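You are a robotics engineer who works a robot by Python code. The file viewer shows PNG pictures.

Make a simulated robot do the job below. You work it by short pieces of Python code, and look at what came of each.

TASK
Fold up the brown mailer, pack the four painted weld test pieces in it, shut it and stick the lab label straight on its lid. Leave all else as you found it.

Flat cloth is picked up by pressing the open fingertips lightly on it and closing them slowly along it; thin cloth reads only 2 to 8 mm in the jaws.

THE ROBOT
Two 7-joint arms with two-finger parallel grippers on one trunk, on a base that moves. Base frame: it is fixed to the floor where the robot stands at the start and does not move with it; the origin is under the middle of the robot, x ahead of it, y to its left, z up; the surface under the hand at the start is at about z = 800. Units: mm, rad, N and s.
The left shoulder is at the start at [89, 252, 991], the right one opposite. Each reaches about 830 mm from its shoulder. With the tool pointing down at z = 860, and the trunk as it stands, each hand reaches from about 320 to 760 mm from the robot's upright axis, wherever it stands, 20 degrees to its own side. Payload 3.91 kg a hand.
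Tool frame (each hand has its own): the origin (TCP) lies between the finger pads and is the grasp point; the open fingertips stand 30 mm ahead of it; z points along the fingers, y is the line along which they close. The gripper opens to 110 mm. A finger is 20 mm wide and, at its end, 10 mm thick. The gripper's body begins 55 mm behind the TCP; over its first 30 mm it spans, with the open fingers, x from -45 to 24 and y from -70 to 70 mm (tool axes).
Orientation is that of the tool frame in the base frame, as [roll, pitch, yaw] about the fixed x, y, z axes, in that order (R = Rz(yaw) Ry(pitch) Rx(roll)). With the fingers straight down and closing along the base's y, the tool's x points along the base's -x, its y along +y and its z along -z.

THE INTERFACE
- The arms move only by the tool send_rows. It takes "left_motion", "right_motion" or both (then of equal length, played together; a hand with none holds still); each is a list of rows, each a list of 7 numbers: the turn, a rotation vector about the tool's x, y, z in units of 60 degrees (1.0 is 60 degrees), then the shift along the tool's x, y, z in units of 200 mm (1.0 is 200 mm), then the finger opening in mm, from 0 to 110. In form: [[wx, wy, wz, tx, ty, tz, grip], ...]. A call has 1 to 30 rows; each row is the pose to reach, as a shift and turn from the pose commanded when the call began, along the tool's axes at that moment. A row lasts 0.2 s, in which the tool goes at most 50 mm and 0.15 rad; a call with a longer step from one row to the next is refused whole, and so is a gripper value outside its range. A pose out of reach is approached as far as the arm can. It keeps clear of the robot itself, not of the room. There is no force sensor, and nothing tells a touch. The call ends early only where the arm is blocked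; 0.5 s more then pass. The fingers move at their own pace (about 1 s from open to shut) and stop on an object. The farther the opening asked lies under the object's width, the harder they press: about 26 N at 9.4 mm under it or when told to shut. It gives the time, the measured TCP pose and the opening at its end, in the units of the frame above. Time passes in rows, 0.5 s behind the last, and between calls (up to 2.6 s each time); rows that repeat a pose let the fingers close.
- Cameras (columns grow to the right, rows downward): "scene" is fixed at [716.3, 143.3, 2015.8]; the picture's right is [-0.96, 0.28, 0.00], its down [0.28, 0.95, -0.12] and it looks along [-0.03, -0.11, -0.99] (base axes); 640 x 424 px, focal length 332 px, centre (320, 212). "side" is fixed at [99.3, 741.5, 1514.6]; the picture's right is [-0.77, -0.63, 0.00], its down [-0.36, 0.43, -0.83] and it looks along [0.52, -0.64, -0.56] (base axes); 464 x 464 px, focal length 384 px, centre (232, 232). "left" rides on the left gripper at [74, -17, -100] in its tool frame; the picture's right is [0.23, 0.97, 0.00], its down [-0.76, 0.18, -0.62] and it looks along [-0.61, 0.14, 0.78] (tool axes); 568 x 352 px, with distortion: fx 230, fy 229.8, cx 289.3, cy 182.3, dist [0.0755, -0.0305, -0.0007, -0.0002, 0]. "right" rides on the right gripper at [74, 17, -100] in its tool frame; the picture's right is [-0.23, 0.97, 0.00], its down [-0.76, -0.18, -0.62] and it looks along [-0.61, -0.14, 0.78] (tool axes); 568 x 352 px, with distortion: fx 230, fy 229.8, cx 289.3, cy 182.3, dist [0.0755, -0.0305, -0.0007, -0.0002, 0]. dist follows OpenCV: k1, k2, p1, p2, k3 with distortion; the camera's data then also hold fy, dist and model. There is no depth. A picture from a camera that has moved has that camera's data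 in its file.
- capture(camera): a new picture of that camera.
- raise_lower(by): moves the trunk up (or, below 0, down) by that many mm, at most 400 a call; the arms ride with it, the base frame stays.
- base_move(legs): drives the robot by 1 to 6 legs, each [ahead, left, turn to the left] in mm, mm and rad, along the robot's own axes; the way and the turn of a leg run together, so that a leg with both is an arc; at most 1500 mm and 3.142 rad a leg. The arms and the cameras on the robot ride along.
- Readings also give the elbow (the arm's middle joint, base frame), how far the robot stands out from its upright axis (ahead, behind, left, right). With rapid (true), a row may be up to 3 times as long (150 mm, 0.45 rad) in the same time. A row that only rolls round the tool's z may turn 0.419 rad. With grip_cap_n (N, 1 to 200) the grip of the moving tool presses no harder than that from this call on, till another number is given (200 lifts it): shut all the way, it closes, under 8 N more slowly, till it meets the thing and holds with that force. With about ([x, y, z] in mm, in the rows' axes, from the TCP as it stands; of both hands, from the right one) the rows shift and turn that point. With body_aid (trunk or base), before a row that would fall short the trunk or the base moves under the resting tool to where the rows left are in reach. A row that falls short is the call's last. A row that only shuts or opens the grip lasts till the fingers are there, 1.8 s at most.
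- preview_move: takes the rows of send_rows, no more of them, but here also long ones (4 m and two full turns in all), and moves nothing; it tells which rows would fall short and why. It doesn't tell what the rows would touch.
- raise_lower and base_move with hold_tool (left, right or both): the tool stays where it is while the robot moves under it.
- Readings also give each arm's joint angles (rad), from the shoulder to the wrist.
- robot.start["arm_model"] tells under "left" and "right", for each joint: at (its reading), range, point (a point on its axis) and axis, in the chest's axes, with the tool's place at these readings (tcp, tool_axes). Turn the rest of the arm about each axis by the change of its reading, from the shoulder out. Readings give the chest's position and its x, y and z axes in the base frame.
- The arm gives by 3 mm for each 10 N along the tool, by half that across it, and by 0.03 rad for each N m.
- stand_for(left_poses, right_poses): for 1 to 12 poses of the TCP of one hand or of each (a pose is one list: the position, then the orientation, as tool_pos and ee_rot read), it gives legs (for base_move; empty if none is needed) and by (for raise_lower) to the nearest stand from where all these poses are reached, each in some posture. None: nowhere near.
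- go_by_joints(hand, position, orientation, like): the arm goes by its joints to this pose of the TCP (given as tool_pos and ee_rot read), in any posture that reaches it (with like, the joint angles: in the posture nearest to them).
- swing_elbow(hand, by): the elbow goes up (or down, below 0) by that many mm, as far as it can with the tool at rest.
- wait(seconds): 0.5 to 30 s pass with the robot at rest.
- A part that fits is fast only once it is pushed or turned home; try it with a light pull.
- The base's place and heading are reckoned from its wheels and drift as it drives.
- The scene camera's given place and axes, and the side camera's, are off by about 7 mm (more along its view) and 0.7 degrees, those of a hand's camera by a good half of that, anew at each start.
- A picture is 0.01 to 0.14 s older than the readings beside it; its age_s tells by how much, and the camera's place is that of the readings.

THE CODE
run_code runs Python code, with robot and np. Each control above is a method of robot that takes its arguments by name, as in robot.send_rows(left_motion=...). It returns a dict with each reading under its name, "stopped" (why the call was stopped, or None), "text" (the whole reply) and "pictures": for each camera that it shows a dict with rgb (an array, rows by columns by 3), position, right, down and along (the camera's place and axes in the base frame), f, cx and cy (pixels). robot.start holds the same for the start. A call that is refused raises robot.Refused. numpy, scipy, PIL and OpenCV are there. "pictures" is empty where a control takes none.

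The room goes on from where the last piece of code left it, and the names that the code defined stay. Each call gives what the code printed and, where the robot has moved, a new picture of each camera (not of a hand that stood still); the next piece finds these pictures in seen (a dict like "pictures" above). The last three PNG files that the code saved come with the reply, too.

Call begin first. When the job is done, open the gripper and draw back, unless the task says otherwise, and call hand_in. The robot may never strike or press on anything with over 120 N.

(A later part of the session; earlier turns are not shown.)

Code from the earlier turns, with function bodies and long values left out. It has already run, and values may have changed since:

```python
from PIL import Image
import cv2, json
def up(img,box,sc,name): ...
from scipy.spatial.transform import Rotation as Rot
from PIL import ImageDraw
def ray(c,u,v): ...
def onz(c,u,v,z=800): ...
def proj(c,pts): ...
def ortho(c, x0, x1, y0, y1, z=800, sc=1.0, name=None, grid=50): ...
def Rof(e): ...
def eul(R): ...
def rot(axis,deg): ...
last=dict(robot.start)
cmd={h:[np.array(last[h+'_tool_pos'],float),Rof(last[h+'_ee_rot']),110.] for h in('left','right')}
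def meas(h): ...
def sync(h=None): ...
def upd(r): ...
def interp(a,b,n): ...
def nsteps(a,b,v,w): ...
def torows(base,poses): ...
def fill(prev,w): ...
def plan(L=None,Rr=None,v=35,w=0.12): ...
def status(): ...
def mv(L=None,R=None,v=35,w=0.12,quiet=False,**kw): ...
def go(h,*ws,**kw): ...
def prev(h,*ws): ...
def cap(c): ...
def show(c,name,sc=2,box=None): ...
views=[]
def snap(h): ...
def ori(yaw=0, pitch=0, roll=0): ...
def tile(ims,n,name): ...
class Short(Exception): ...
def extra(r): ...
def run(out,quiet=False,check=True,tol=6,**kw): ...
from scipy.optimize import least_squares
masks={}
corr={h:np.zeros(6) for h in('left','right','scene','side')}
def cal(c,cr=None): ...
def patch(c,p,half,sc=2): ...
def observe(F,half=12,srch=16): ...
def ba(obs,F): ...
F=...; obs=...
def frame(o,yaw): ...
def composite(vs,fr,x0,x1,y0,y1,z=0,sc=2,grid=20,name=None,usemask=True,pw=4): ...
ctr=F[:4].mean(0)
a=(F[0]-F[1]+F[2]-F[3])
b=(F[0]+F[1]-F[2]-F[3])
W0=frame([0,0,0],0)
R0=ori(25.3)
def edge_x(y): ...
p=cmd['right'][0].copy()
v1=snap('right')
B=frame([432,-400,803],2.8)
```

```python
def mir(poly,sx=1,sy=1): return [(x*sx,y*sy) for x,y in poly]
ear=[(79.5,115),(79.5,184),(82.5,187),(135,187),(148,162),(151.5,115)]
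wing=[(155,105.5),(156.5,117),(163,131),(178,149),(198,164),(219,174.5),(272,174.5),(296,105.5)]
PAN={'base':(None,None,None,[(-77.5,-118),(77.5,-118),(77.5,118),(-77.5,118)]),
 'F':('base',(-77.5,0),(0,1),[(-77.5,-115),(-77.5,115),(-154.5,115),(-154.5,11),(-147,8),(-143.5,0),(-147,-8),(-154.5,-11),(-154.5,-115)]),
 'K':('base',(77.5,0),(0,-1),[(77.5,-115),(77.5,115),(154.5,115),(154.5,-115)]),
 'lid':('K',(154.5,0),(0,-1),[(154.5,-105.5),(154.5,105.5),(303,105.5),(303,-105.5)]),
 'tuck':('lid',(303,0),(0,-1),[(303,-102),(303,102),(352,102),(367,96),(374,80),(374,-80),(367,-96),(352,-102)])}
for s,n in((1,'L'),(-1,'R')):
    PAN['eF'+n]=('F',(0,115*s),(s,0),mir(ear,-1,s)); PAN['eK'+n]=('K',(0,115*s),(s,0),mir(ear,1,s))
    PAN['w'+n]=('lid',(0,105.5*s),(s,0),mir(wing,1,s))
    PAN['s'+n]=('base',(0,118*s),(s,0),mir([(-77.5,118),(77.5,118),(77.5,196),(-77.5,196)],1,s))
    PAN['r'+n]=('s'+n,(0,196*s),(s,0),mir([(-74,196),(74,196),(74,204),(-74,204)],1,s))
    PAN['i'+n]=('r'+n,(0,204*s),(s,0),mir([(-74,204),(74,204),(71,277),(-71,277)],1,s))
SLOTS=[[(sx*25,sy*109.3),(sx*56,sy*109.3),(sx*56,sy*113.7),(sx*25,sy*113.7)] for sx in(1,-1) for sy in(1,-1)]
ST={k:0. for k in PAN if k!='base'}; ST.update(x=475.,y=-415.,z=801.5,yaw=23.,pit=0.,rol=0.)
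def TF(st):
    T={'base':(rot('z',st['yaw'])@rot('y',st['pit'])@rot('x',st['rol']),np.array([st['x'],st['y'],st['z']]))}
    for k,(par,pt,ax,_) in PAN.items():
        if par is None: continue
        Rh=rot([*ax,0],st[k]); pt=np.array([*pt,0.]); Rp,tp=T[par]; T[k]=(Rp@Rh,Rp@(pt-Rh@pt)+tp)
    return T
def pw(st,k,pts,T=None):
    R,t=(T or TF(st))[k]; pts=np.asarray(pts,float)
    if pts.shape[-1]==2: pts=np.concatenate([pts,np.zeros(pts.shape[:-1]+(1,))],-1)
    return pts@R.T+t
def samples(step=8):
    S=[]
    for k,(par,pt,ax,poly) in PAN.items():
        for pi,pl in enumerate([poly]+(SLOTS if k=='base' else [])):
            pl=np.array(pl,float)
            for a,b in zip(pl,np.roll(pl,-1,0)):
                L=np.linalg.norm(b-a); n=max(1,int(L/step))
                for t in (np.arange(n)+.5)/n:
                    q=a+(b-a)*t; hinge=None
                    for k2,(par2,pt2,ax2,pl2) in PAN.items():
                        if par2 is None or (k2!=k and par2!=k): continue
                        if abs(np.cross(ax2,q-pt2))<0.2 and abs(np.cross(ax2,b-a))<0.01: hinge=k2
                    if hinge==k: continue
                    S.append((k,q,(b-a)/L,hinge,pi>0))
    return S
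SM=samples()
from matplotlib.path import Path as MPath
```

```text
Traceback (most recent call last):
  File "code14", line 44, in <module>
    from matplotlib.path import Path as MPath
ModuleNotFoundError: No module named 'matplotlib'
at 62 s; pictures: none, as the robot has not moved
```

```python
def inpoly(pl,q):
    pl=np.asarray(pl,float); x,y=q[:,0],q[:,1]; ins=np.zeros(len(q),bool)
    for (x1,y1),(x2,y2) in zip(pl,np.roll(pl,-1,0)):
        if y1!=y2: ins^=((y1>y)!=(y2>y))&(x<(x2-x1)*(y-y1)/(y2-y1)+x1)
    return ins
SK=np.array([s[0] for s in SM]); SQ=np.array([s[1] for s in SM]); SD=np.array([s[2] for s in SM]); SH=[s[3] for s in SM]; SS=np.array([s[4] for s in SM])
def spts(st,dq=0):
    T=TF(st); out=np.zeros((len(SM),3))
    for k in PAN: m=SK==k; out[m]=pw(st,k,SQ[m]+dq*SD[m],T)
    return out
def handboxes(g):
    bx=[]
    for s in(1,-1):
        bx.append(np.array([[x,s*(g/2+y),30] for x in(-10,10) for y in(0,10)]+[[x,s*(g/2+y),-55] for x in(-13,13) for y in(0,24)],float))
    bx.append(np.array([[x,y,z] for x in(-45,24) for y in(-75,75) for z in(-55,-85)],float))
    bx.append(np.array([[x,y,z] for x in(-50,45) for y in(-50,50) for z in(-85,-240)],float))
    return bx
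def handmask(c):
    m=np.full(c['rgb'].shape[:2],255,np.uint8)
    for h,(p,R,g) in c.get('hands',{}).items():
        for i,b in enumerate(handboxes(g)):
            if h==c['name'] and i>=2: continue
            uv=proj(c,b@R.T+p); uv=uv[uv[:,0]>-5e3]
            if len(uv)>=3: cv2.fillConvexPoly(m,cv2.convexHull(uv.astype(np.int32)),0)
    if c['name']=='left': cv2.fillPoly(m,[np.array([(0,235),(30,200),(78,197),(473,252),(520,322),(568,352),(0,352)],np.int32)],0)
    if c['name']=='right': cv2.fillPoly(m,[np.array([(40,340),(92,258),(490,210),(530,205),(552,290),(568,320),(568,352),(40,352)],np.int32)],0)
    m=cv2.erode(m,np.ones((5,5),np.uint8)); m[:3]=0;m[-3:]=0;m[:,:3]=0;m[:,-3:]=0
    return m
def snap(h):
    r=robot.capture(camera=h); c=dict(r['pictures'][h]); c['name']=h
    c['hands']={k:(*meas(k),last[k+'_finger_gap']) for k in('left','right')}
    return c
def visible(st,c,W,m=None):
    T=TF(st); o=c['position']; vis=np.ones(len(W),bool)
    for k,(R,t) in T.items():
        ol=R.T@(o-t); wl=(W-t)@R; den=ol[2]-wl[:,2]; s=ol[2]/np.where(abs(den)<1e-9,1e-9,den)
        q=ol+(wl-ol)*s[:,None]
        vis&=~((s>0)&(s<1)&(abs(wl[:,2])>1.0)&inpoly(PAN[k][3],q))
    uv=proj(c,W); H,Wd=c['rgb'].shape[:2]
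    vis&=(uv[:,0]>0)&(uv[:,0]<Wd-1)&(uv[:,1]>0)&(uv[:,1]<H-1)
    if m is not None: vis&=m[np.clip(uv[:,1],0,H-1).astype(int),np.clip(uv[:,0],0,Wd-1).astype(int)]>0
    return vis
def overlay(v,st=None,sc=2.5,name=None,box=None,pts=None,flip=False):
    c=cal(v); H,Wd=c['rgb'].shape[:2]; box=box or (0,0,Wd,H)
    im=Image.fromarray(c['rgb']).crop(box); im=im.resize((int(im.width*sc),int(im.height*sc)),Image.BICUBIC); d=ImageDraw.Draw(im)
    if st is not None:
        W=spts(st); vis=visible(st,c,W,handmask(c)); uv=(proj(c,W)+0.5-box[:2])*sc
        for (u,w),ok,hg in zip(uv,vis,SH):
            if ok: d.ellipse([u-1,w-1,u+1,w+1],fill=(0,255,255) if hg else (255,0,0))
    if pts is not None:
        for u,w in (proj(c,np.array(pts,float))+0.5-box[:2])*sc: d.ellipse([u-3,w-3,u+3,w+3],outline=(255,255,0))
    if flip: im=im.rotate(180)
    if name: im.save(name)
    return im
from scipy.ndimage import map_coordinates, gaussian_filter
def fit(vs,st,keys,rng=(12,8,5,3,2),panels=None,verbose=True,tie={}):
    st=dict(st); cs=[cal(v) for v in vs]; ms=[handmask(c) for c in cs]
    ims=[gaussian_filter(np.log(c['rgb'].astype(float)+10),(0.8,0.8,0)) for c in cs]
    for r_ in rng:
        W=spts(st); W2=spts(st,1.0); ob=[]
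        ok0=np.array([h is None or abs(st[h])>35 for h in SH])&~SS
        if panels: ok0&=np.isin(SK,panels)
        for c,m,im in zip(cs,ms,ims):
            idx=np.where(visible(st,c,W,m)&(ok0|(SS&(r_<=5)&(panels is None or 'base' in panels))))[0]
            if not len(idx): continue
            uv=proj(c,W[idx]); t=proj(c,W2[idx])-uv; t/=np.linalg.norm(t,axis=1)[:,None]+1e-9; n=np.c_[-t[:,1],t[:,0]]
            ds=np.arange(-r_-1,r_+1.01,0.25); Q=uv[:,None]+ds[None,:,None]*n[:,None]
            pr=np.stack([sum(map_coordinates(im[...,ch],[Q[...,1]+e*t[:,None,1],Q[...,0]+e*t[:,None,0]],order=1,mode='nearest') for e in(-1.5,0,1.5))/3 for ch in range(3)],-1)
            gr=np.linalg.norm(pr[:,8:]-pr[:,:-8],axis=-1); d2=ds[4:-4]
            mm=map_coordinates(m,[Q[:,4:-4,1],Q[:,4:-4,0]],order=0)>0
            sc_=np.minimum(gr,0.25+0.1*gr)*mm*np.exp(-0.5*(d2/(r_*0.9))**2); b=sc_.argmax(1); gb=gr[np.arange(len(b)),b]
            k=(gb>0.05)&(b>0)&(b<len(d2)-1)
            ob.append((c,idx[k],n[k],((uv+d2[b][:,None]*n)*n).sum(1)[k]))
        x0=np.array([st[k] for k in keys])
        def mk(x):
            s2=dict(st,**dict(zip(keys,x)))
            for a,b in tie.items(): s2[a]=s2[b]
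            return s2
        def f(x):
            Wn=spts(mk(x)); return np.concatenate([(proj(c,Wn[i])*n).sum(1)-d for c,i,n,d in ob]+[(x-x0)*0.05])
        s=least_squares(f,x0,loss='cauchy',f_scale=max(0.8,r_/4)); st=mk(s.x)
    sd=np.sqrt(np.diag(np.linalg.inv(s.jac.T@s.jac+1e-9*np.eye(len(keys)))))
    if verbose: print('fit n',len(s.fun)-len(keys),'med',np.median(abs(s.fun)).round(2),{k:(round(st[k],1),round(e,1)) for k,e in zip(keys,sd)})
    return st
# recalibrate with known height
def ba2(obs,F,z):
    def unpack(x): return {'left':x[:6]*[1,1,1,.002,.002,.002],'right':x[6:12]*[1,1,1,.002,.002,.002]},np.c_[x[12:].reshape(-1,2),np.full(len(F),z)]
    def f(x):
        cr,G=unpack(x); U=[proj(cal(v,cr),G) for v in views]
        return np.r_[np.concatenate([U[i][j]-uv for i,j,uv in obs])/0.5,x[:12]/4,(G-F)[:,:2].ravel()/100]
    s=least_squares(f,np.r_[np.zeros(12),F[:,:2].ravel()],loss='soft_l1'); return unpack(s.x)
cr,F=ba2(obs,F,802.5); corr.update(cr); print(cr)
v1=snap('right'); v2=snap('left')
ST.update(x=476,y=-397,yaw=22.8)
ST=fit([v1,v2],ST,['x','y','yaw'],rng=(20,14,10,6,4,2))
tile([overlay(v1,ST,2),overlay(v2,ST,2)],1,'a.png')
```

```text
{'left': array([ 2.549,  0.453,  2.47 , -0.005, -0.004,  0.002]), 'right': array([ 1.981, -3.123,  3.491,  0.002, -0.003, -0.003])}
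fit n 289 med 0.06 {'x': (np.float64(473.3), np.float64(0.1)), 'y': (np.float64(-401.5), np.float64(0.2)), 'yaw': (np.float64(22.7), np.float64(0.0))}
at 62 s; pictures: a.png
```

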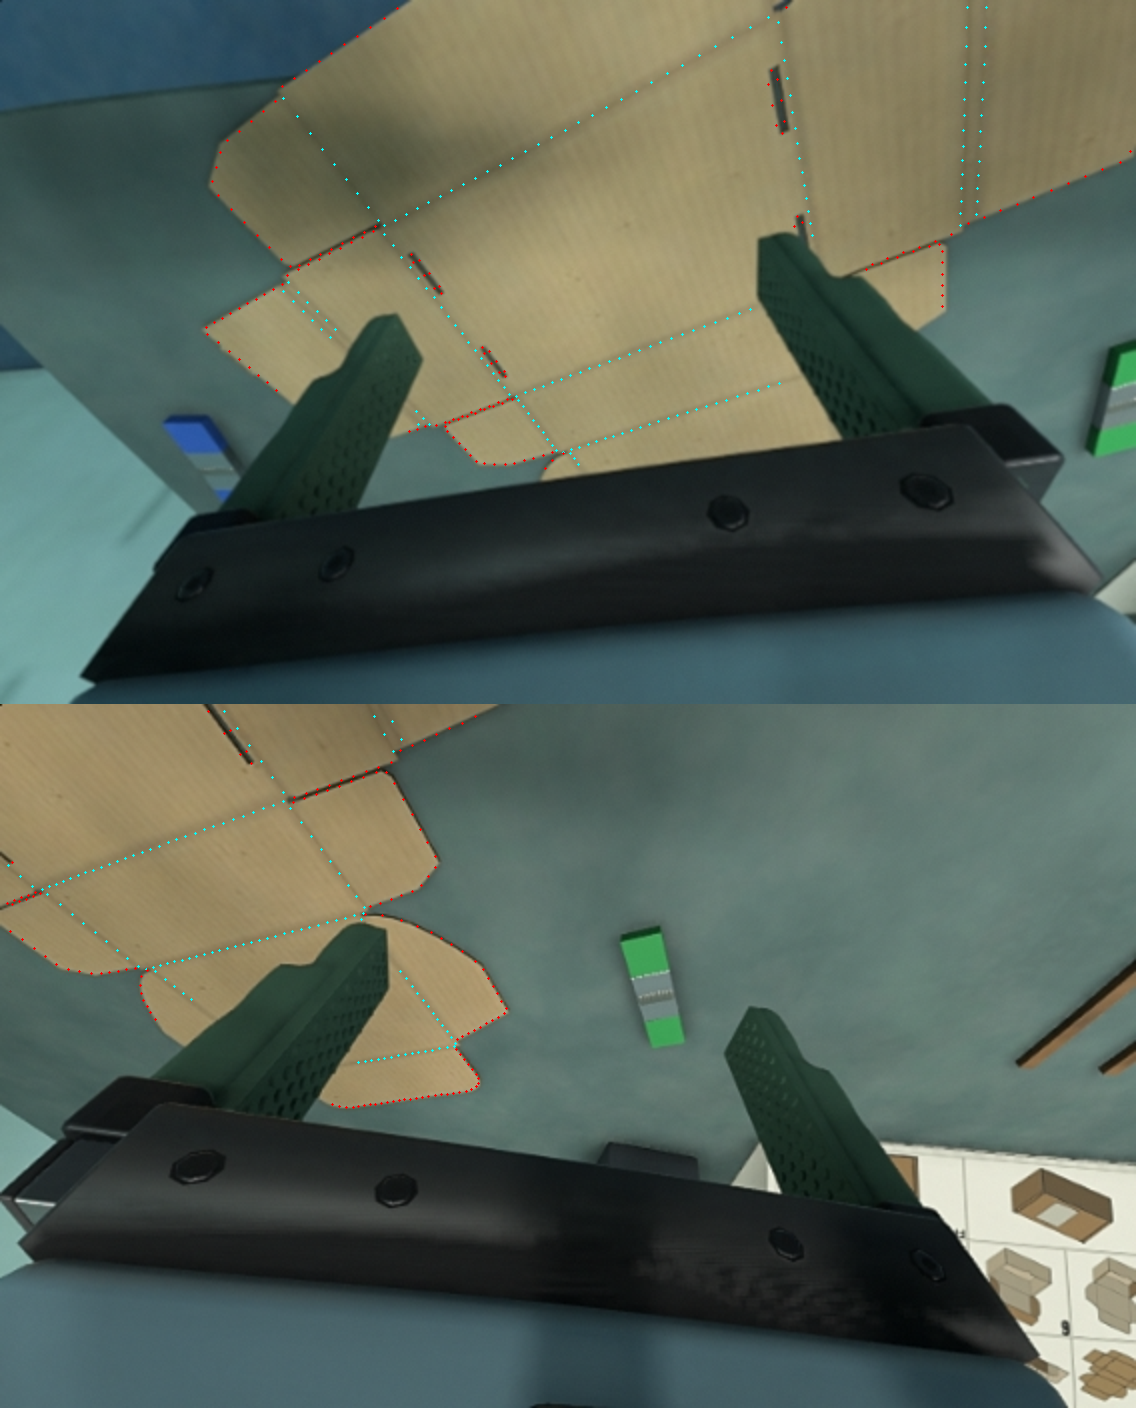

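```python
def drive(*legs,**kw):
    r=upd(robot.base_move(legs=[list(map(float,l)) for l in legs],**kw)); print('base',r['robot x, y, heading'],r['stopped'],extra(r)); sync(); return r
drive([-115,50,0])
go('left',([400,-250,980],ori(-25,0),110))
go('right',([380,-480,980],ori(20,0),110))
v1=snap('right'); v2=snap('left')
ST=fit([v1,v2],ST,['x','y','yaw'])
def bw(p,st=None):
    st=st or ST; return rot('z',st['yaw'])@np.array(p,float)+[st['x'],st['y'],801.5]
def bl(p,st=None):
    st=st or ST; return rot('z',-st['yaw'])@(np.array(p,float)-[st['x'],st['y'],801.5])
def bo(yaw=0,pitch=0,roll=0,spin=0): return ori(ST['yaw']+yaw,pitch,roll)@rot('z',spin)
def tip(p,R,g=None): return (bw(p)-30*R[:,2],R,g)
```

```text
base [-156.7, -337.8, 0.003] None []
 left: p=[ 400.5 -249.8  978.9] err=[ 0.5  0.2 -1.1] rerr=[0.3 0.2 0.1] gap=109.9 q=[2.569, 0.351, -1.55, 1.408, 1.887, -1.772, 0.656] el=[234.3, -0.9, 1098.3]
 right: p=[ 302.3 -369.3  979.5] err=[-0.1  0.1 -0.3] rerr=[0. 0. 0.] gap=109.7 q=[2.602, 0.323, -1.487, 1.717, -1.169, 1.712, -1.876] el=[238.2, -665.7, 1114.7]
 left: p=[ 399.4 -251.2  980.2] err=[-0.6 -1.2  0.2] rerr=[0.2 0.  0.1] gap=109.9 q=[2.59, 0.353, -1.573, 1.412, 1.906, -1.756, 0.654] el=[234.0, 0.8, 1105.3]
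 right: p=[ 380.7 -480.   977.4] err=[ 0.7  0.  -2.6] rerr=[-0.   0.2 -0.1] gap=109.7 q=[2.557, 0.532, -1.511, 1.581, -1.258, 1.799, -2.391] el=[221.1, -733.2, 1090.1]
fit n 299 med 0.12 {'x': (np.float64(473.2), np.float64(0.1)), 'y': (np.float64(-403.4), np.float64(0.1)), 'yaw': (np.float64(22.8), np.float64(0.0))}
at 67 s; pictures: scene, right, left, side
```

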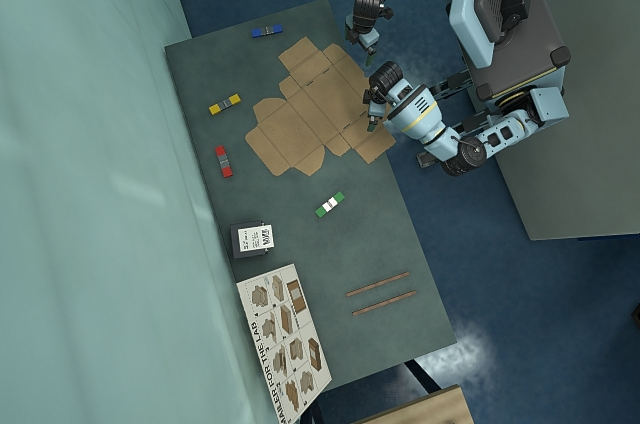

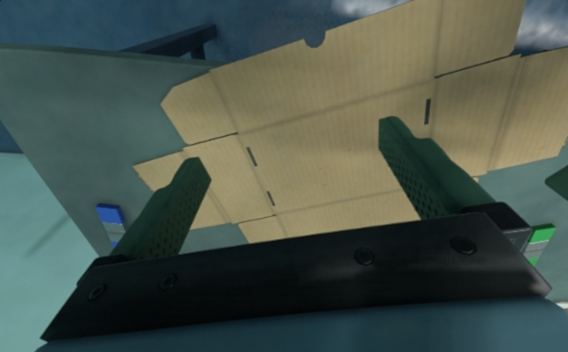

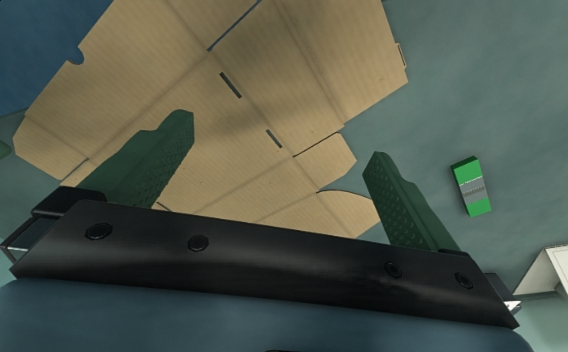

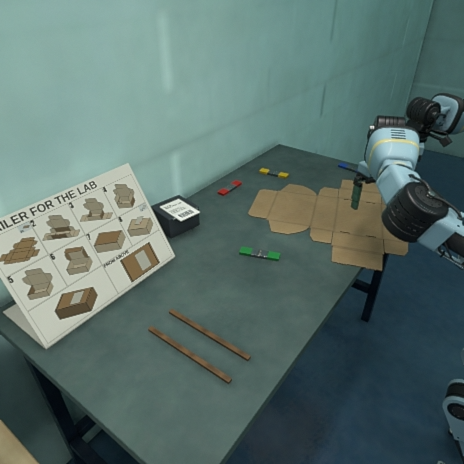

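```python
RL=bo(-75,5)
go('left',tip([25,75,80],RL,40),tip([25,75,10],RL,40),quiet=True)
go('left',tip([25,75,-1.5],RL,40),v=5,quiet=True)
RP=bo(0,50)
go('right',tip([-200,0,100],bo(0,25),0),tip([-205,60,20],RP,0),tip([-190,60,-45],RP,0),tip([-132,60,-45],RP,0),v=25)
```

```text
Traceback (most recent call last):
  File "code17", line 6, in <module>
    go('right',tip([-200,0,100],bo(0,25),0),tip([-205,60,20],RP,0),tip([-190,60,-45],RP,0),tip([-132,60,-45],RP,0),v=25)
    ~~^^^^^^^^^^^^^^^^^^^^^^^^^^^^^^^^^^^^^^^^^^^^^^^^^^^^^^^^^^^^^^^^^^^^^^^^^^^^^^^^^^^^^^^^^^^^^^^^^^^^^^^^^^^^^^^^^^
  File "code3", line 53, in go
    def go(h,*ws,**kw): return mv(L=list(ws),**kw) if h=='left' else mv(R=list(ws),**kw)
                                                                     ~~^^^^^^^^^^^^^^^^^
  File "code3", line 52, in mv
    def mv(L=None,R=None,v=35,w=0.12,quiet=False,**kw): return run(plan(L,R,v,w),quiet,**kw)
                                                               ~~~^^^^^^^^^^^^^^^^^^^^^^^^^^
  File "code9", line 11, in run
    raise Short(f'preview of {N} rows ({len(idx)} shown): '+pr['text'])
Short: preview of 16 rows (16 shown): right hand would fall short: row 7, 8, 9, 10, 11, 12, 13, 14, 15 (row 7: joint 4 at its end (1 is at the shoulder); short by 7.0 mm and 0.035 rad; another posture of the arm reaches the last pose; with body_aid the robot looks for a place from which the rows are in reach)
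at 70 s; pictures: scene, left, side
```

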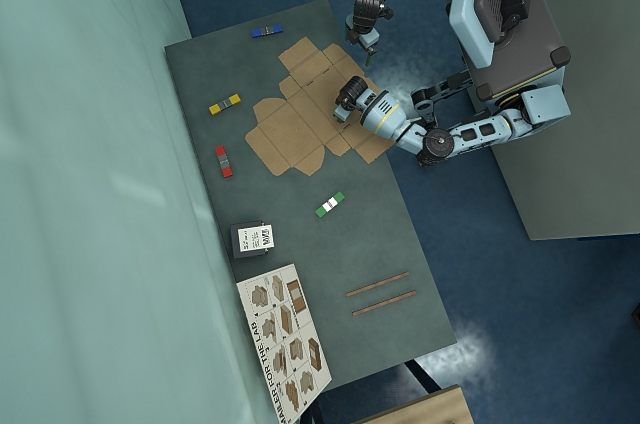

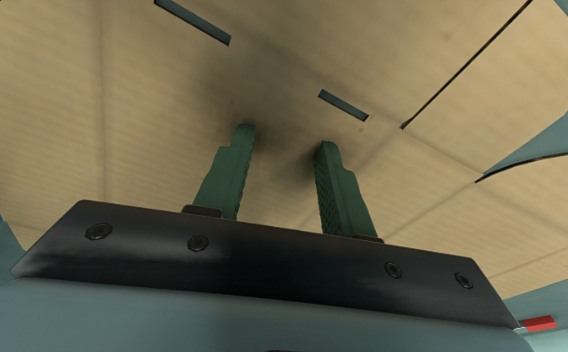

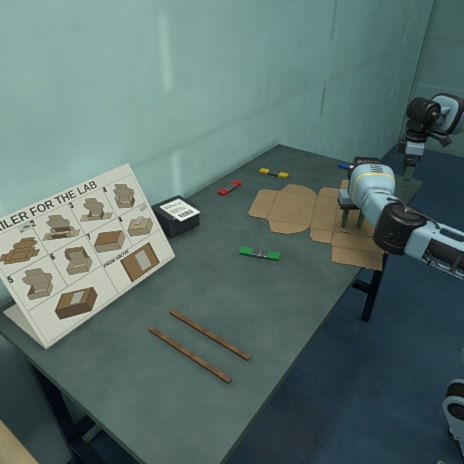

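```python
AM=robot.start['arm_model']
def chest(): return np.array(last['chest position']),np.array(last['chest axes']).T
def fk(h,q,ch=None,full=False):
    m=AM[h]; R=np.eye(3); t=np.zeros(3); pts=[];axs=[]
    for i in range(7):
        a=np.array(m['axis'][i]); p=np.array(m['point'][i]); pts.append(R@p+t); axs.append(R@a)
        Ri=Rot.from_rotvec(a/np.linalg.norm(a)*(q[i]-m['at'][i])).as_matrix(); t=R@(p-Ri@p)+t; R=R@Ri
    cp,cR=ch or chest()
    P_=cR@(R@np.array(m['tcp'])+t)+cp; R_=cR@R@np.array(m['tool_axes']).T
    if full: return P_,R_,np.array(pts)@cR.T+cp,np.array(axs)@cR.T
    return P_,R_
for h in('left','right'):
    p,R,pts,_=fk(h,last[h+'_joint angles'],full=True); print(p-meas(h)[0],Rot.from_matrix(R.T@meas(h)[1]).magnitude(),pts[3],last[h+'_elbow'],pts[1])
def wd(h,pose):
    cp,cR=chest(); sh=cp+cR@np.array(AM[h]['point'][1]); return np.linalg.norm(pose[0]-190*pose[1][:,2]-sh)
RP=bo(-20,45)
ws=[tip([-195,30,80],bo(-10,25),0),tip([-190,60,10],RP,0),tip([-175,60,-45],RP,0),tip([-134,60,-45],RP,0)]
print([wd('right',w) for w in ws])
go('right',*ws,v=25)
```

```text
[ 0.303 -0.605 -1.133] 0.000955994193516648 [ 267.346  -64.926 1016.01 ] [268.5, -67.6, 1019.9] [-64.58  -85.764 983.975]
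[ 0.336  0.564 -0.678] 0.002008157362950587 [ 220.133 -731.838 1089.036] [221.8, -731.6, 1091.8] [ -63.472 -589.764  984.025]
[np.float64(296.7559208804203), np.float64(243.73701254760695), np.float64(267.2920344591879), np.float64(305.4092869097624)]
Traceback (most recent call last):
  File "code18", line 20, in <module>
    go('right',*ws,v=25)
    ~~^^^^^^^^^^^^^^^^^^
  File "code3", line 53, in go
    def go(h,*ws,**kw): return mv(L=list(ws),**kw) if h=='left' else mv(R=list(ws),**kw)
                                                                     ~~^^^^^^^^^^^^^^^^^
  File "code3", line 52, in mv
    def mv(L=None,R=None,v=35,w=0.12,quiet=False,**kw): return run(plan(L,R,v,w),quiet,**kw)
                                                               ~~~^^^^^^^^^^^^^^^^^^^^^^^^^^
  File "code9", line 11, in run
    raise Short(f'preview of {N} rows ({len(idx)} shown): '+pr['text'])
Short: preview of 15 rows (15 shown): right hand would fall short: row 9, 10, 11 (row 9: joint 4 at its end (1 is at the shoulder); short by 15.0 mm and 0.07 rad; another posture of the arm reaches the last pose; with body_aid the robot looks for a place from which the rows are in reach)
at 70 s; pictures: scene, side
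```

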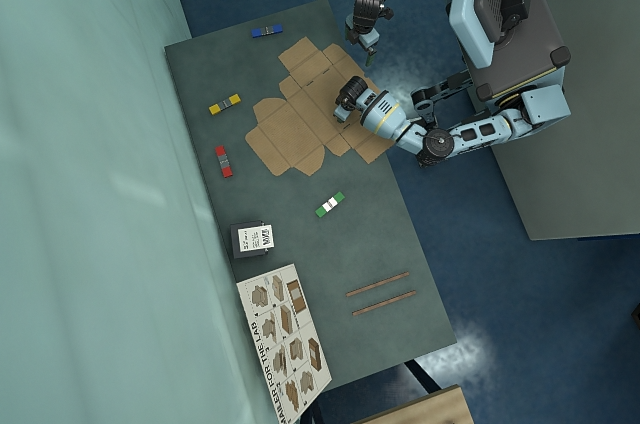

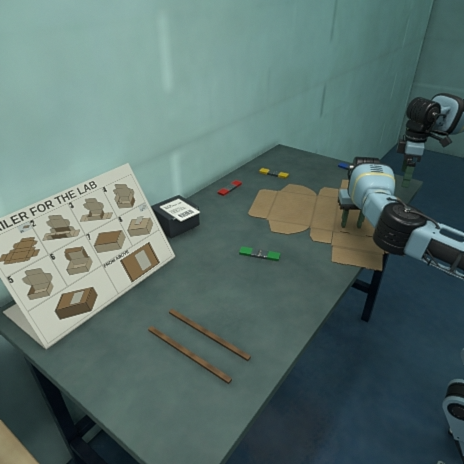

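```python
for q4 in(0.035,0.5,1,2.4,2.513):
    q=list(last['right_joint angles']); q[3]=q4; p,R,pts,_=fk('right',q,full=True); print(q4,np.linalg.norm(pts[5]-pts[1]))
RP=bo(-22,38)
ws=[tip([-195,40,80],bo(-15,20),0),tip([-185,75,10],RP,0),tip([-170,75,-45],RP,0),tip([-138,75,-45],RP,0)]
print([wd('right',w) for w in ws])
go('right',*ws,v=25)
```

```text
0.035 640.9281881349881
0.5 634.9582072183351
1 590.5306792354233
2.4 288.8152098880078
2.513 256.07137635407753
[np.float64(317.67969449203315), np.float64(271.4203533017866), np.float64(290.7170468133548), np.float64(320.7875125475215)]
 left: p=[ 465.8 -321.8  833.7] err=[0.315 0.691 3.814] rerr=[-0.  -0.1  0. ] gap=40.3 q=[2.337, 0.154, -1.646, 1.173, 1.695, -1.48, 0.103] el=[268.5, -64.2, 1022.3]
 right: p=[ 297.7 -389.4  779.8] err=[-0.694 -1.322 -0.34 ] rerr=[ 0.1 -0.  -0.2] gap=0.0 q=[2.367, 0.349, -1.887, 2.293, -2.253, 1.546, -1.117] el=[258.8, -676.6, 1024.2]
at 73 s; pictures: scene, right, side
```

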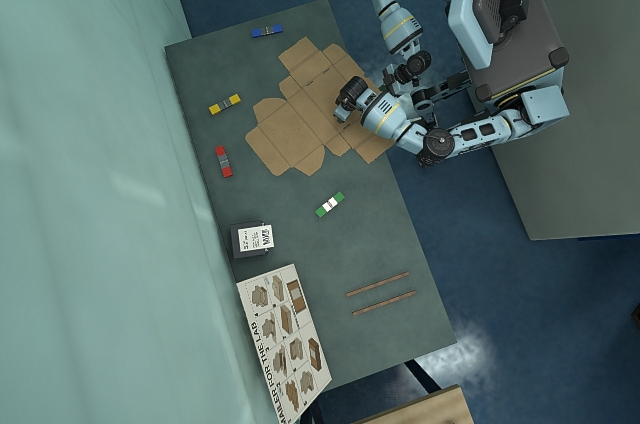

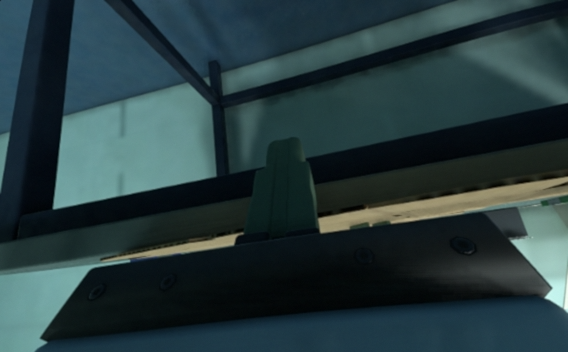

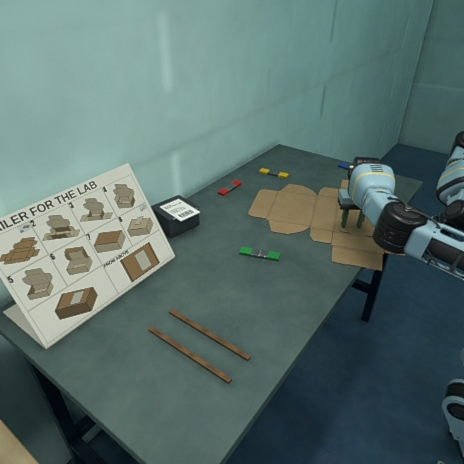

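```python
def arcF(phi,r=58,y=75): return [-77.5-r*np.cos(np.radians(phi)),y,r*np.sin(np.radians(phi))]
go('right',*[tip(arcF(a),RP,0) for a in(-25,-10,5,20,35,50,65,78)],v=12)
a1=snap('right'); b1=snap('left')
go('right',tip([-175,60,70],RP,0),v=12,quiet=True)
go('right',tip([-180,20,150],bo(-10,10),110),quiet=True)
a2=snap('right')
st=fit([a2],dict(ST,F=60),['F'],rng=(30,20,12,8,4,2),panels=['F','eFL','eFR'])
tile([overlay(a1,dict(ST,F=90),1.5),overlay(a2,st,1.5)],2,'a.png')
```

```text
left: p=[ 467.8 -322.8  834.7] err=[ 2.315 -0.309  4.814] rerr=[-0.2 -0.   0. ] gap=39.4 q=[2.337, 0.154, -1.642, 1.168, 1.698, -1.482, 0.098] el=[268.5, -64.2, 1022.3]
 right: p=[ 340.9 -369.3  882.4] err=[-2.139 -0.02   0.527] rerr=[-0.   0.4 -0.2] gap=0.0 q=[2.513, 0.351, -1.689, 2.121, -1.984, 1.539, -1.354] el=[247.2, -676.2, 1073.0]
fit n 50 med 0.27 {'F': (np.float64(49.3), np.float64(0.2))}
at 80 s; pictures: scene, right, side, a.png
```

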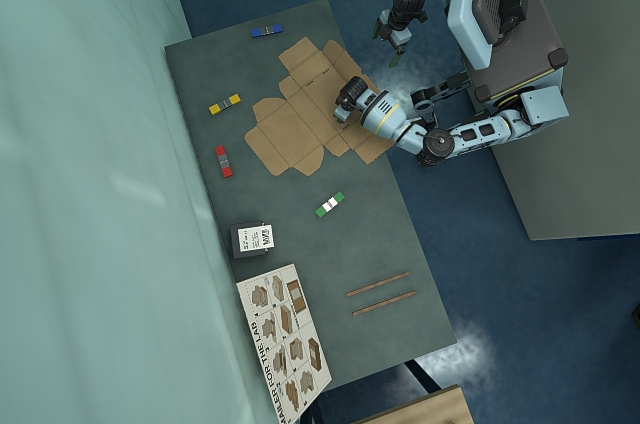

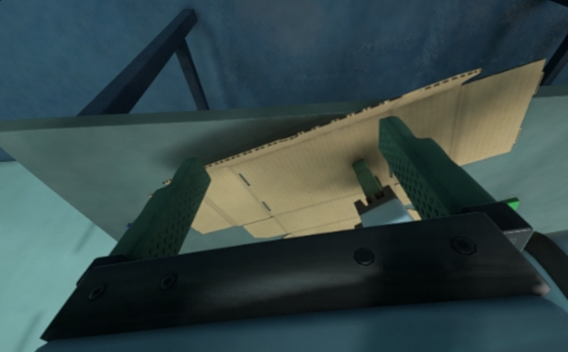

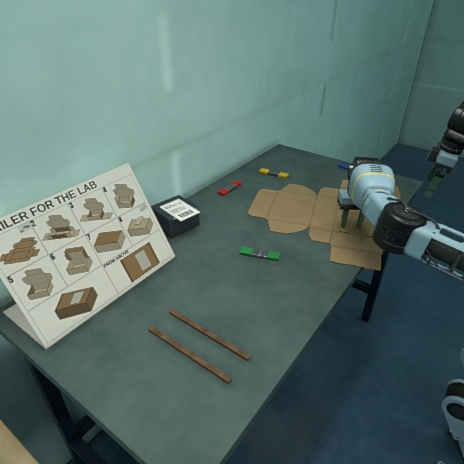

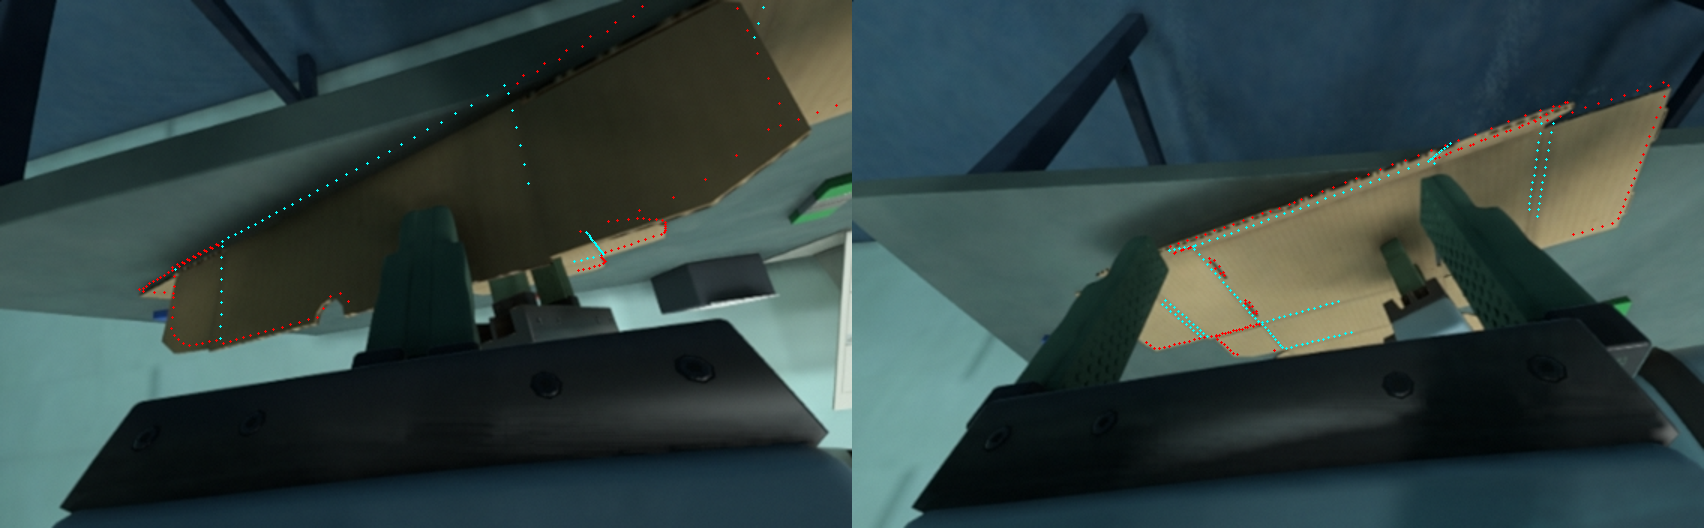

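```python
ST['F']=49
go('left',tip([25,75,30],RL,40),tip([0,75,170],RL,100),quiet=True)
go('right',tip([-150,-20,170],bo(-10,5),110),quiet=True)
drive([55,0,0])
v1=snap('right'); v2=snap('left')
ST=fit([v1,v2],ST,['x','y','yaw','F'])
RL=bo(-180,0)
go('left',tip([20,60,150],bo(-130,0),100),tip([45,0,90],RL,100),tip([45,0,10],RL,100))
```

```text
base [-100.4, -339.5, -0.0] None []
fit n 390 med 0.25 {'x': (np.float64(476.6), np.float64(0.1)), 'y': (np.float64(-399.7), np.float64(0.2)), 'yaw': (np.float64(22.3), np.float64(0.0)), 'F': (np.float64(45.7), np.float64(0.2))}
 left: p=[ 519.  -385.3  840.9] err=[ 0.763 -2.686 -0.6  ] rerr=[-0.1  0.1 -0.1] gap=99.8 q=[2.295, -0.101, -1.555, 0.86, 1.632, -1.632, -1.789] el=[319.1, -144.9, 1012.7]
 right: p=[ 396.5 -481.8 1001.2] err=[ 0.7 -2.3  0.1] rerr=[0. 0. 0.] gap=109.9 q=[2.613, 0.607, -1.454, 1.775, -1.237, 1.778, -2.136] el=[256.3, -754.5, 1100.1]
at 89 s; pictures: scene, right, left, side
```

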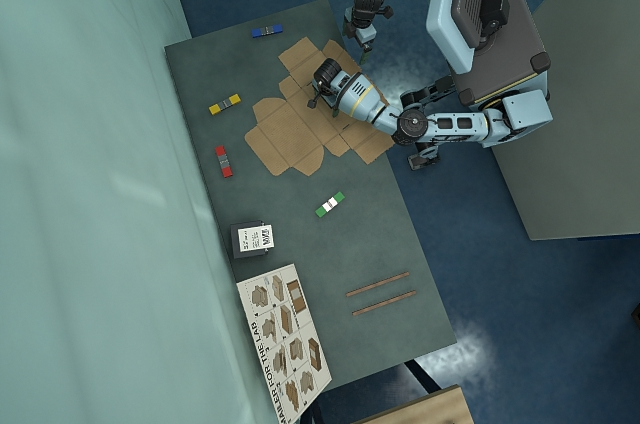

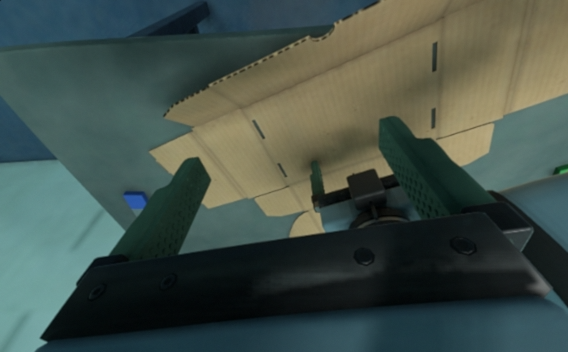

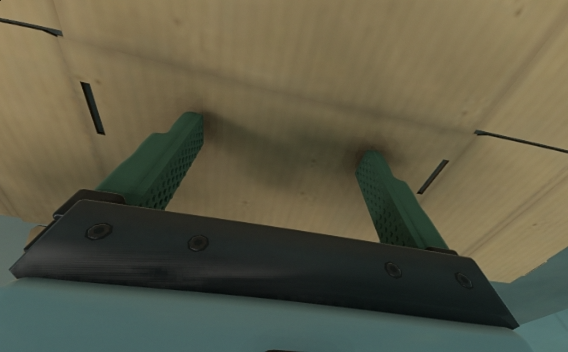

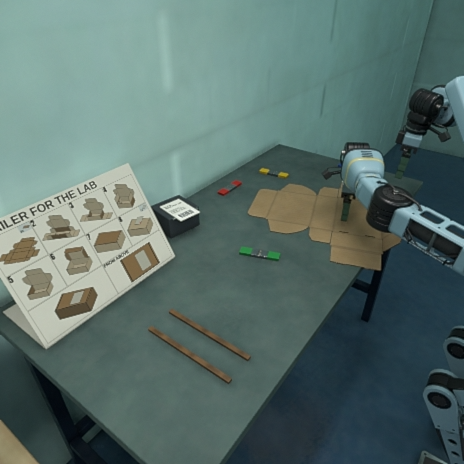

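```python
def hullpts(b,n=14):
    m=len(b); return np.concatenate([b[i]+(b[j]-b[i])*np.linspace(0,1,n)[:,None] for i in range(m) for j in range(i+1,m)])
def handpts(g,parts=(0,1,2,3,4)):
    bx=handboxes(g)+[np.array([[x,y,z] for x in(58,92) for y in(-35,35) for z in(-118,-85)],float)]
    return np.concatenate([hullpts(bx[i],30 if i<2 else 14) for i in parts])
def touch(st,k,q,R,g,side=-1,gap=0.0,parts=(0,1)):
    """TCP pose with the tip centre over flat point q of panel k, just touching its outer (side=-1) or inner face"""
    Rk,tk=TF(st)[k]; p=Rk@np.array([*q,0.])+tk-30*R[:,2]
    l=(handpts(g,parts)@R.T+p-tk)@Rk; ins=inpoly(PAN[k][3],l)
    d=1.5+gap-(side*l[ins,2]).min() if ins.any() else 1.5+gap
    return (p+side*d*Rk[:,2],R,g)
def clear(st,pose,parts=(0,1,2,3,4),skip=()):
    p,R,g=pose; H=handpts(g,parts)@R.T+p; out={}
    for k,(Rk,tk) in TF(st).items():
        if k in skip: continue
        l=(H-tk)@Rk; ins=inpoly(PAN[k][3],l)
        if ins.any():
            d=abs(l[ins,2]).min()-1.5
            if d<8: out[k]=round(d,1)
    on=H[:,0]>344-0.0494*H[:,1]-5
    if on.any() and H[on,2].min()<808: out['table']=round(H[on,2].min()-800,1)
    return out
go('left',tip([45,0,-4],RL,100),v=5,quiet=True,tol=9)
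RP=bo(0,30)
ws=[touch(dict(ST,F=a),'F',(-77.5-58,0),RP,50) for a in(35,50,65,80,95,108,118,128)]
for w,a in zip(ws,(35,50,65,80,95,108,118,128)): print(a,bl(w[0]+30*RP[:,2]),wd('right',w).round(),clear(dict(ST,F=a),w))
```

```text
35 [-137.184   -0.      15.883] 274.0 {'F': np.float64(0.0)}
50 [-126.75    -0.      34.388] 287.0 {'F': np.float64(-0.0)}
65 [-112.4      0.      47.722] 303.0 {'F': np.float64(0.0)}
80 [-98.303  -0.     55.227] 318.0 {'F': np.float64(0.0)}
95 [-82.1    -0.     58.624] 335.0 {'F': np.float64(-0.0)}
108 [-67.367  -0.     57.693] 349.0 {'F': np.float64(-0.0)}
118 [-56.274   0.     54.403] 359.0 {'F': np.float64(-0.0)}
128 [-45.926   0.     48.934] 369.0 {'F': np.float64(-0.0)}
at 90 s; pictures: scene, left, side
```

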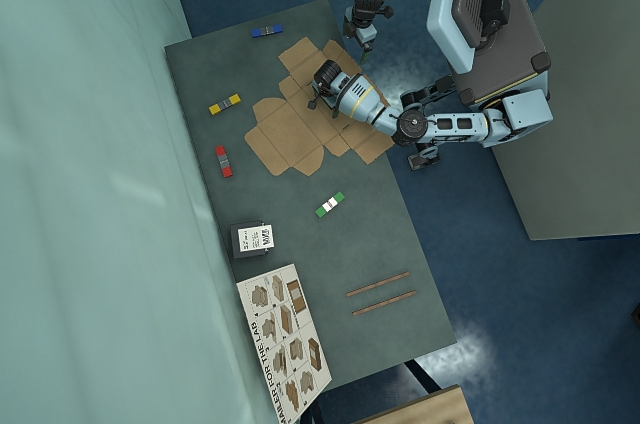

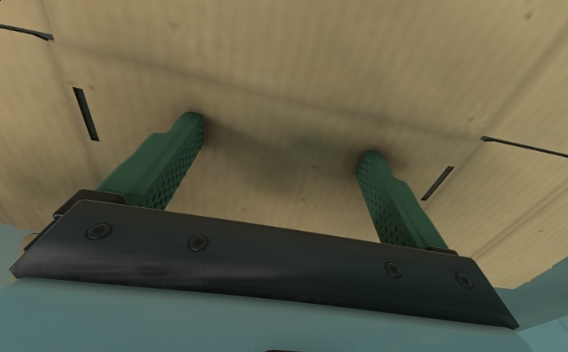

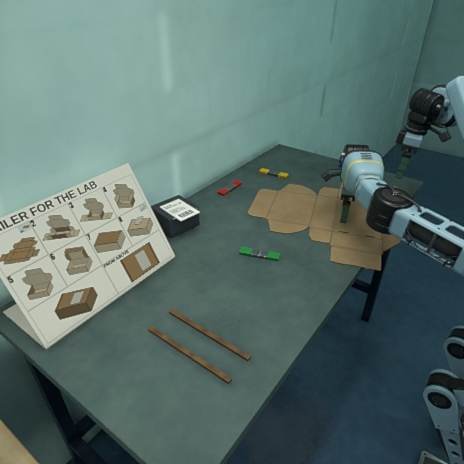

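```python
go('right',tip([-155,0,100],bo(0,15),50),tip([-152,0,28],bo(0,20),50),quiet=True)
go('right',*ws[1:],v=10)
a1=snap('right'); upd(robot.wait(seconds=1))
go('right',ws[5],ws[3],tip([-140,0,60],bo(0,25)),v=12,quiet=True)
go('right',tip([-130,-20,150],bo(0,5),110),quiet=True)
a2=snap('right')
s1=fit([a1],dict(ST,F=126),['F'],rng=(12,8,4,2),panels=['F','eFL','eFR'])
st=fit([a2],dict(ST,F=85),['F'],rng=(30,20,12,8,4,2),panels=['F','eFL','eFR'])
tile([overlay(a1,s1,1.5),overlay(a2,st,1.5)],2,'a.png')
```

```text
left: p=[ 519.3 -383.5  833.2] err=[ 1.063 -0.886  5.7  ] rerr=[ 0.  0. -0.] gap=99.7 q=[2.293, -0.098, -1.567, 0.867, 1.634, -1.618, -1.787] el=[324.2, -148.3, 1008.3]
 right: p=[ 419.9 -424.8  879.2] err=[-0.338 -1.981  2.785] rerr=[0.2 0.  0.1] gap=49.8 q=[2.414, 0.641, -1.587, 2.114, -1.85, 1.335, -2.004] el=[273.0, -763.9, 1034.9]
fit n 6 med 0.75 {'F': (np.float64(113.9), np.float64(0.7))}
fit n 57 med 0.25 {'F': (np.float64(89.6), np.float64(0.2))}
at 100 s; pictures: scene, right, side, a.png
```

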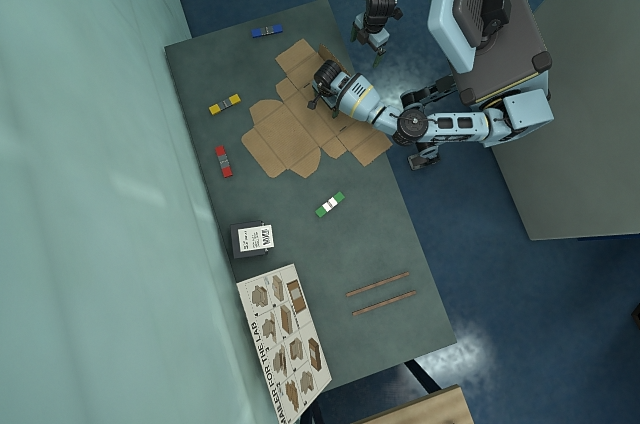

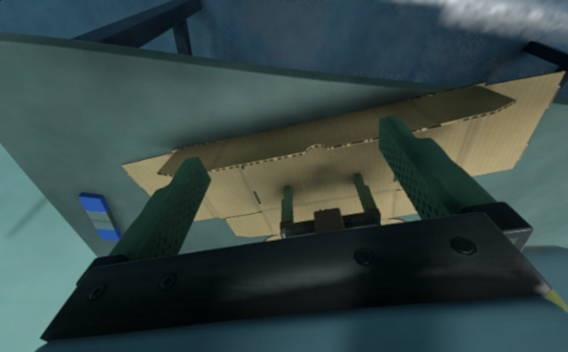

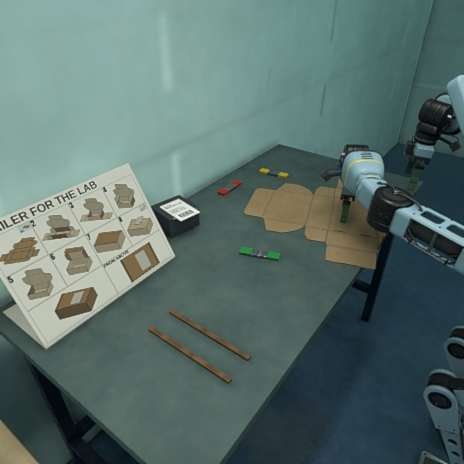

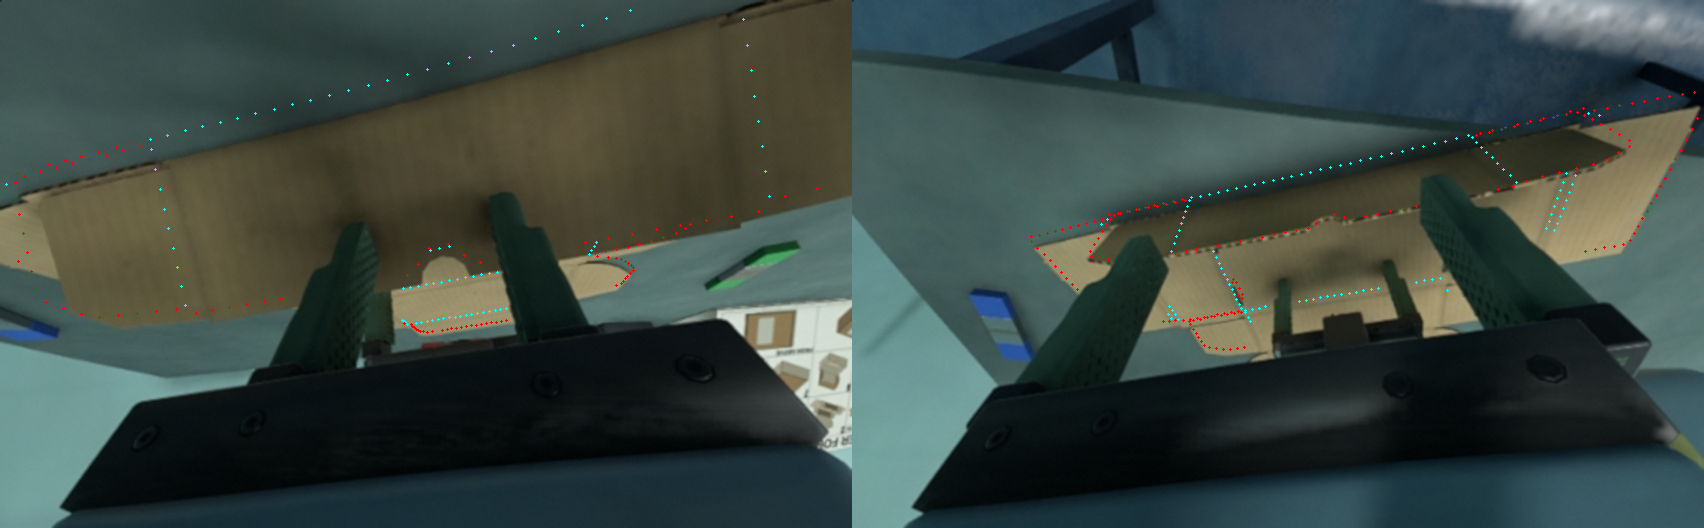

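```python
def shift(st,dx=0,dy=0,**kw):
    d=rot('z',st['yaw'])@[dx,dy,0]; return dict(st,x=st['x']+d[0],y=st['y']+d[1],**kw)
b2=snap('left')
st=fit([a2,b2],shift(ST,15,F=75),['x','y','yaw','F'],rng=(12,8,6,4,2))
s1=fit([a1],dict(st,F=115),['F'],rng=(12,8,4,2),panels=['F','eFL','eFR'])
print(bl([st['x'],st['y'],801.5]))
tile([overlay(a1,s1,1.5),overlay(a2,st,1.5),overlay(b2,st,1.5)],2,'a.png')
```

```text
fit n 239 med 0.24 {'x': (np.float64(488.1), np.float64(0.1)), 'y': (np.float64(-397.6), np.float64(0.2)), 'yaw': (np.float64(22.3), np.float64(0.0)), 'F': (np.float64(81.4), np.float64(0.2))}
fit n 48 med 0.5 {'F': (np.float64(112.8), np.float64(0.5))}
[11.451 -2.382  0.   ]
at 100 s; pictures: a.png
```

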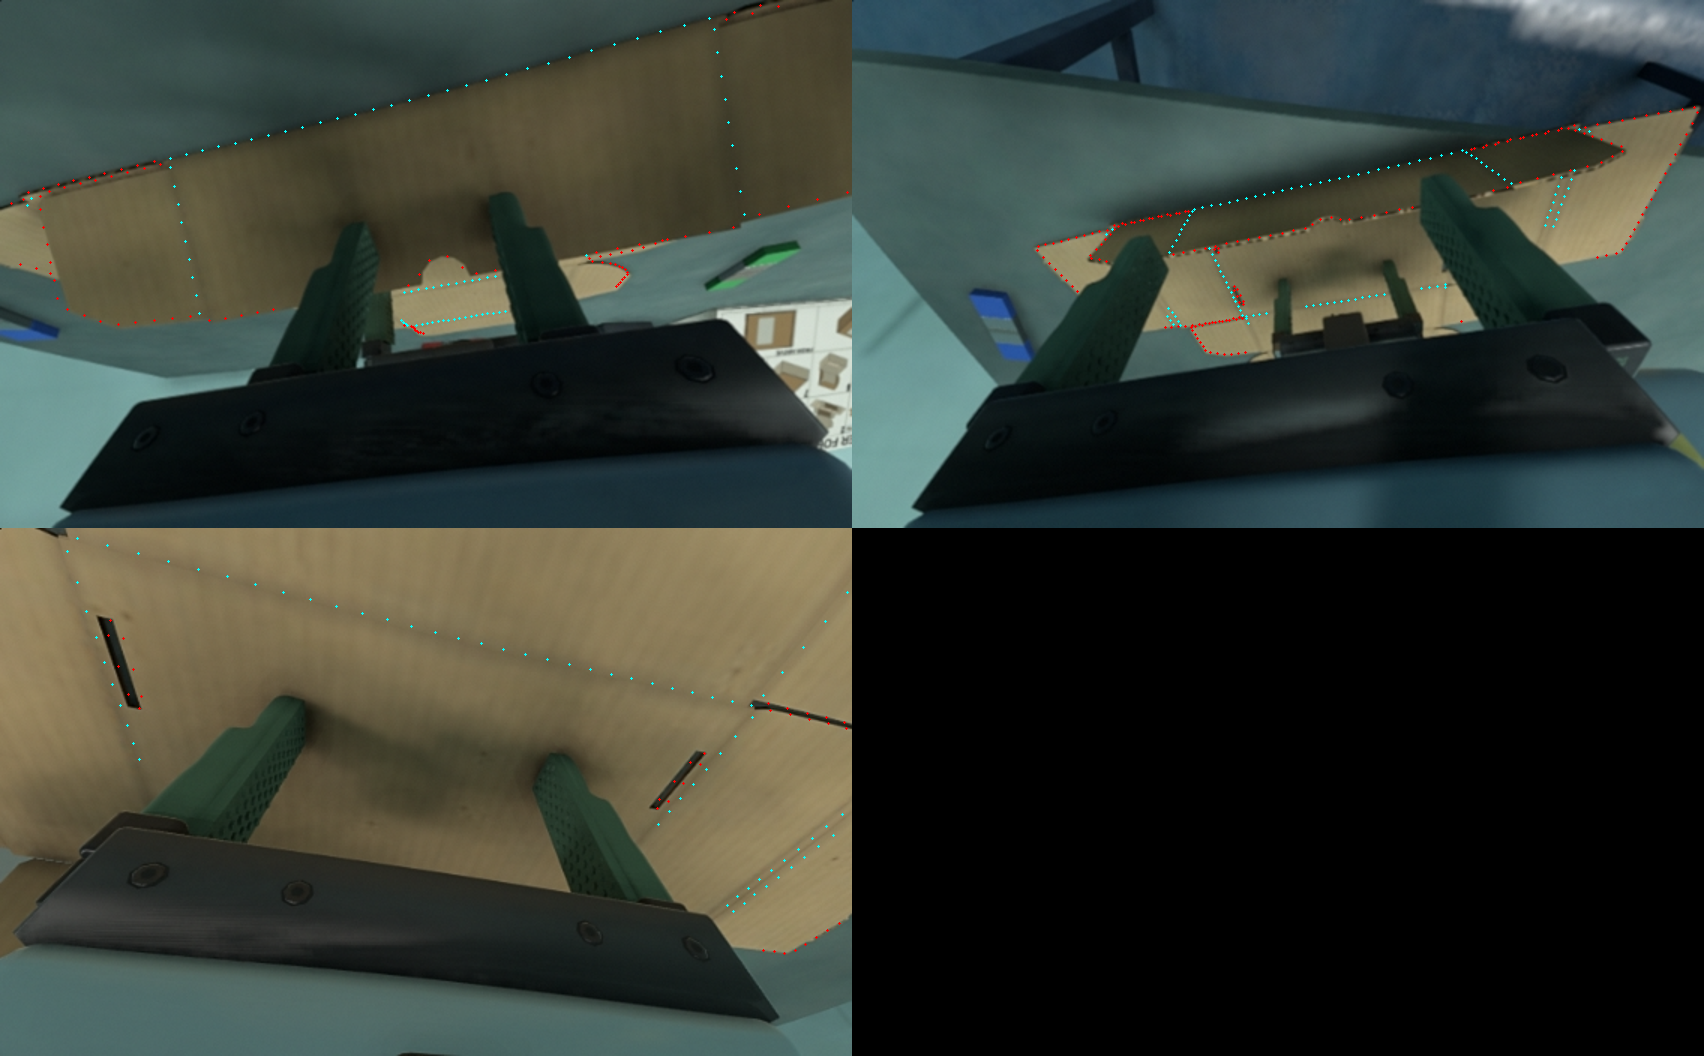

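```python
ST=st
p=cmd['left'][0].copy(); p[2]=824.5
go('left',(p,None),v=5,quiet=True,tol=12)
angs=(72,85,98,108,118,126)
ws=[touch(dict(ST,F=a),'F',(-77.5-63,0),RP,50) for a in angs]
go('right',tip([-125,0,100],bo(0,20),50),ws[0],quiet=True)
go('right',*ws[1:],v=8)
a1=snap('right'); upd(robot.wait(seconds=1))
go('right',ws[3],ws[1],tip([-120,0,65],bo(0,25)),v=12,quiet=True)
go('right',tip([-110,-20,160],bo(0,5),110),quiet=True)
a2=snap('right'); b2=snap('left')
st=fit([a2,b2],shift(ST,2,F=88),['x','y','yaw','F'],rng=(12,8,6,4,2))
s1=fit([a1],dict(st,F=122),['F'],rng=(12,8,4,2),panels=['F','eFL','eFR'])
print(bl([st['x'],st['y'],801.5]))
tile([overlay(a1,s1,1.5),overlay(a2,st,1.5)],2,'a.png')
```

```text
left: p=[ 519.2 -383.5  833.1] err=[ 0.963 -0.886  8.6  ] rerr=[ 0.  0. -0.] gap=99.7 q=[2.286, -0.101, -1.567, 0.859, 1.63, -1.616, -1.792] el=[318.8, -149.5, 1005.4]
 right: p=[ 429.8 -423.4  882.7] err=[-2.801 -3.099  0.972] rerr=[-0.1  0.2 -0. ] gap=49.9 q=[2.405, 0.621, -1.581, 2.063, -1.843, 1.337, -2.039] el=[274.0, -757.2, 1034.8]
fit n 260 med 0.25 {'x': (np.float64(486.3), np.float64(0.1)), 'y': (np.float64(-397.1), np.float64(0.2)), 'yaw': (np.float64(22.3), np.float64(0.0)), 'F': (np.float64(88.4), np.float64(0.2))}
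fit n 40 med 0.25 {'F': (np.float64(120.1), np.float64(0.6))}
[-1.483  1.046  0.   ]
at 108 s; pictures: scene, right, side, a.png
```

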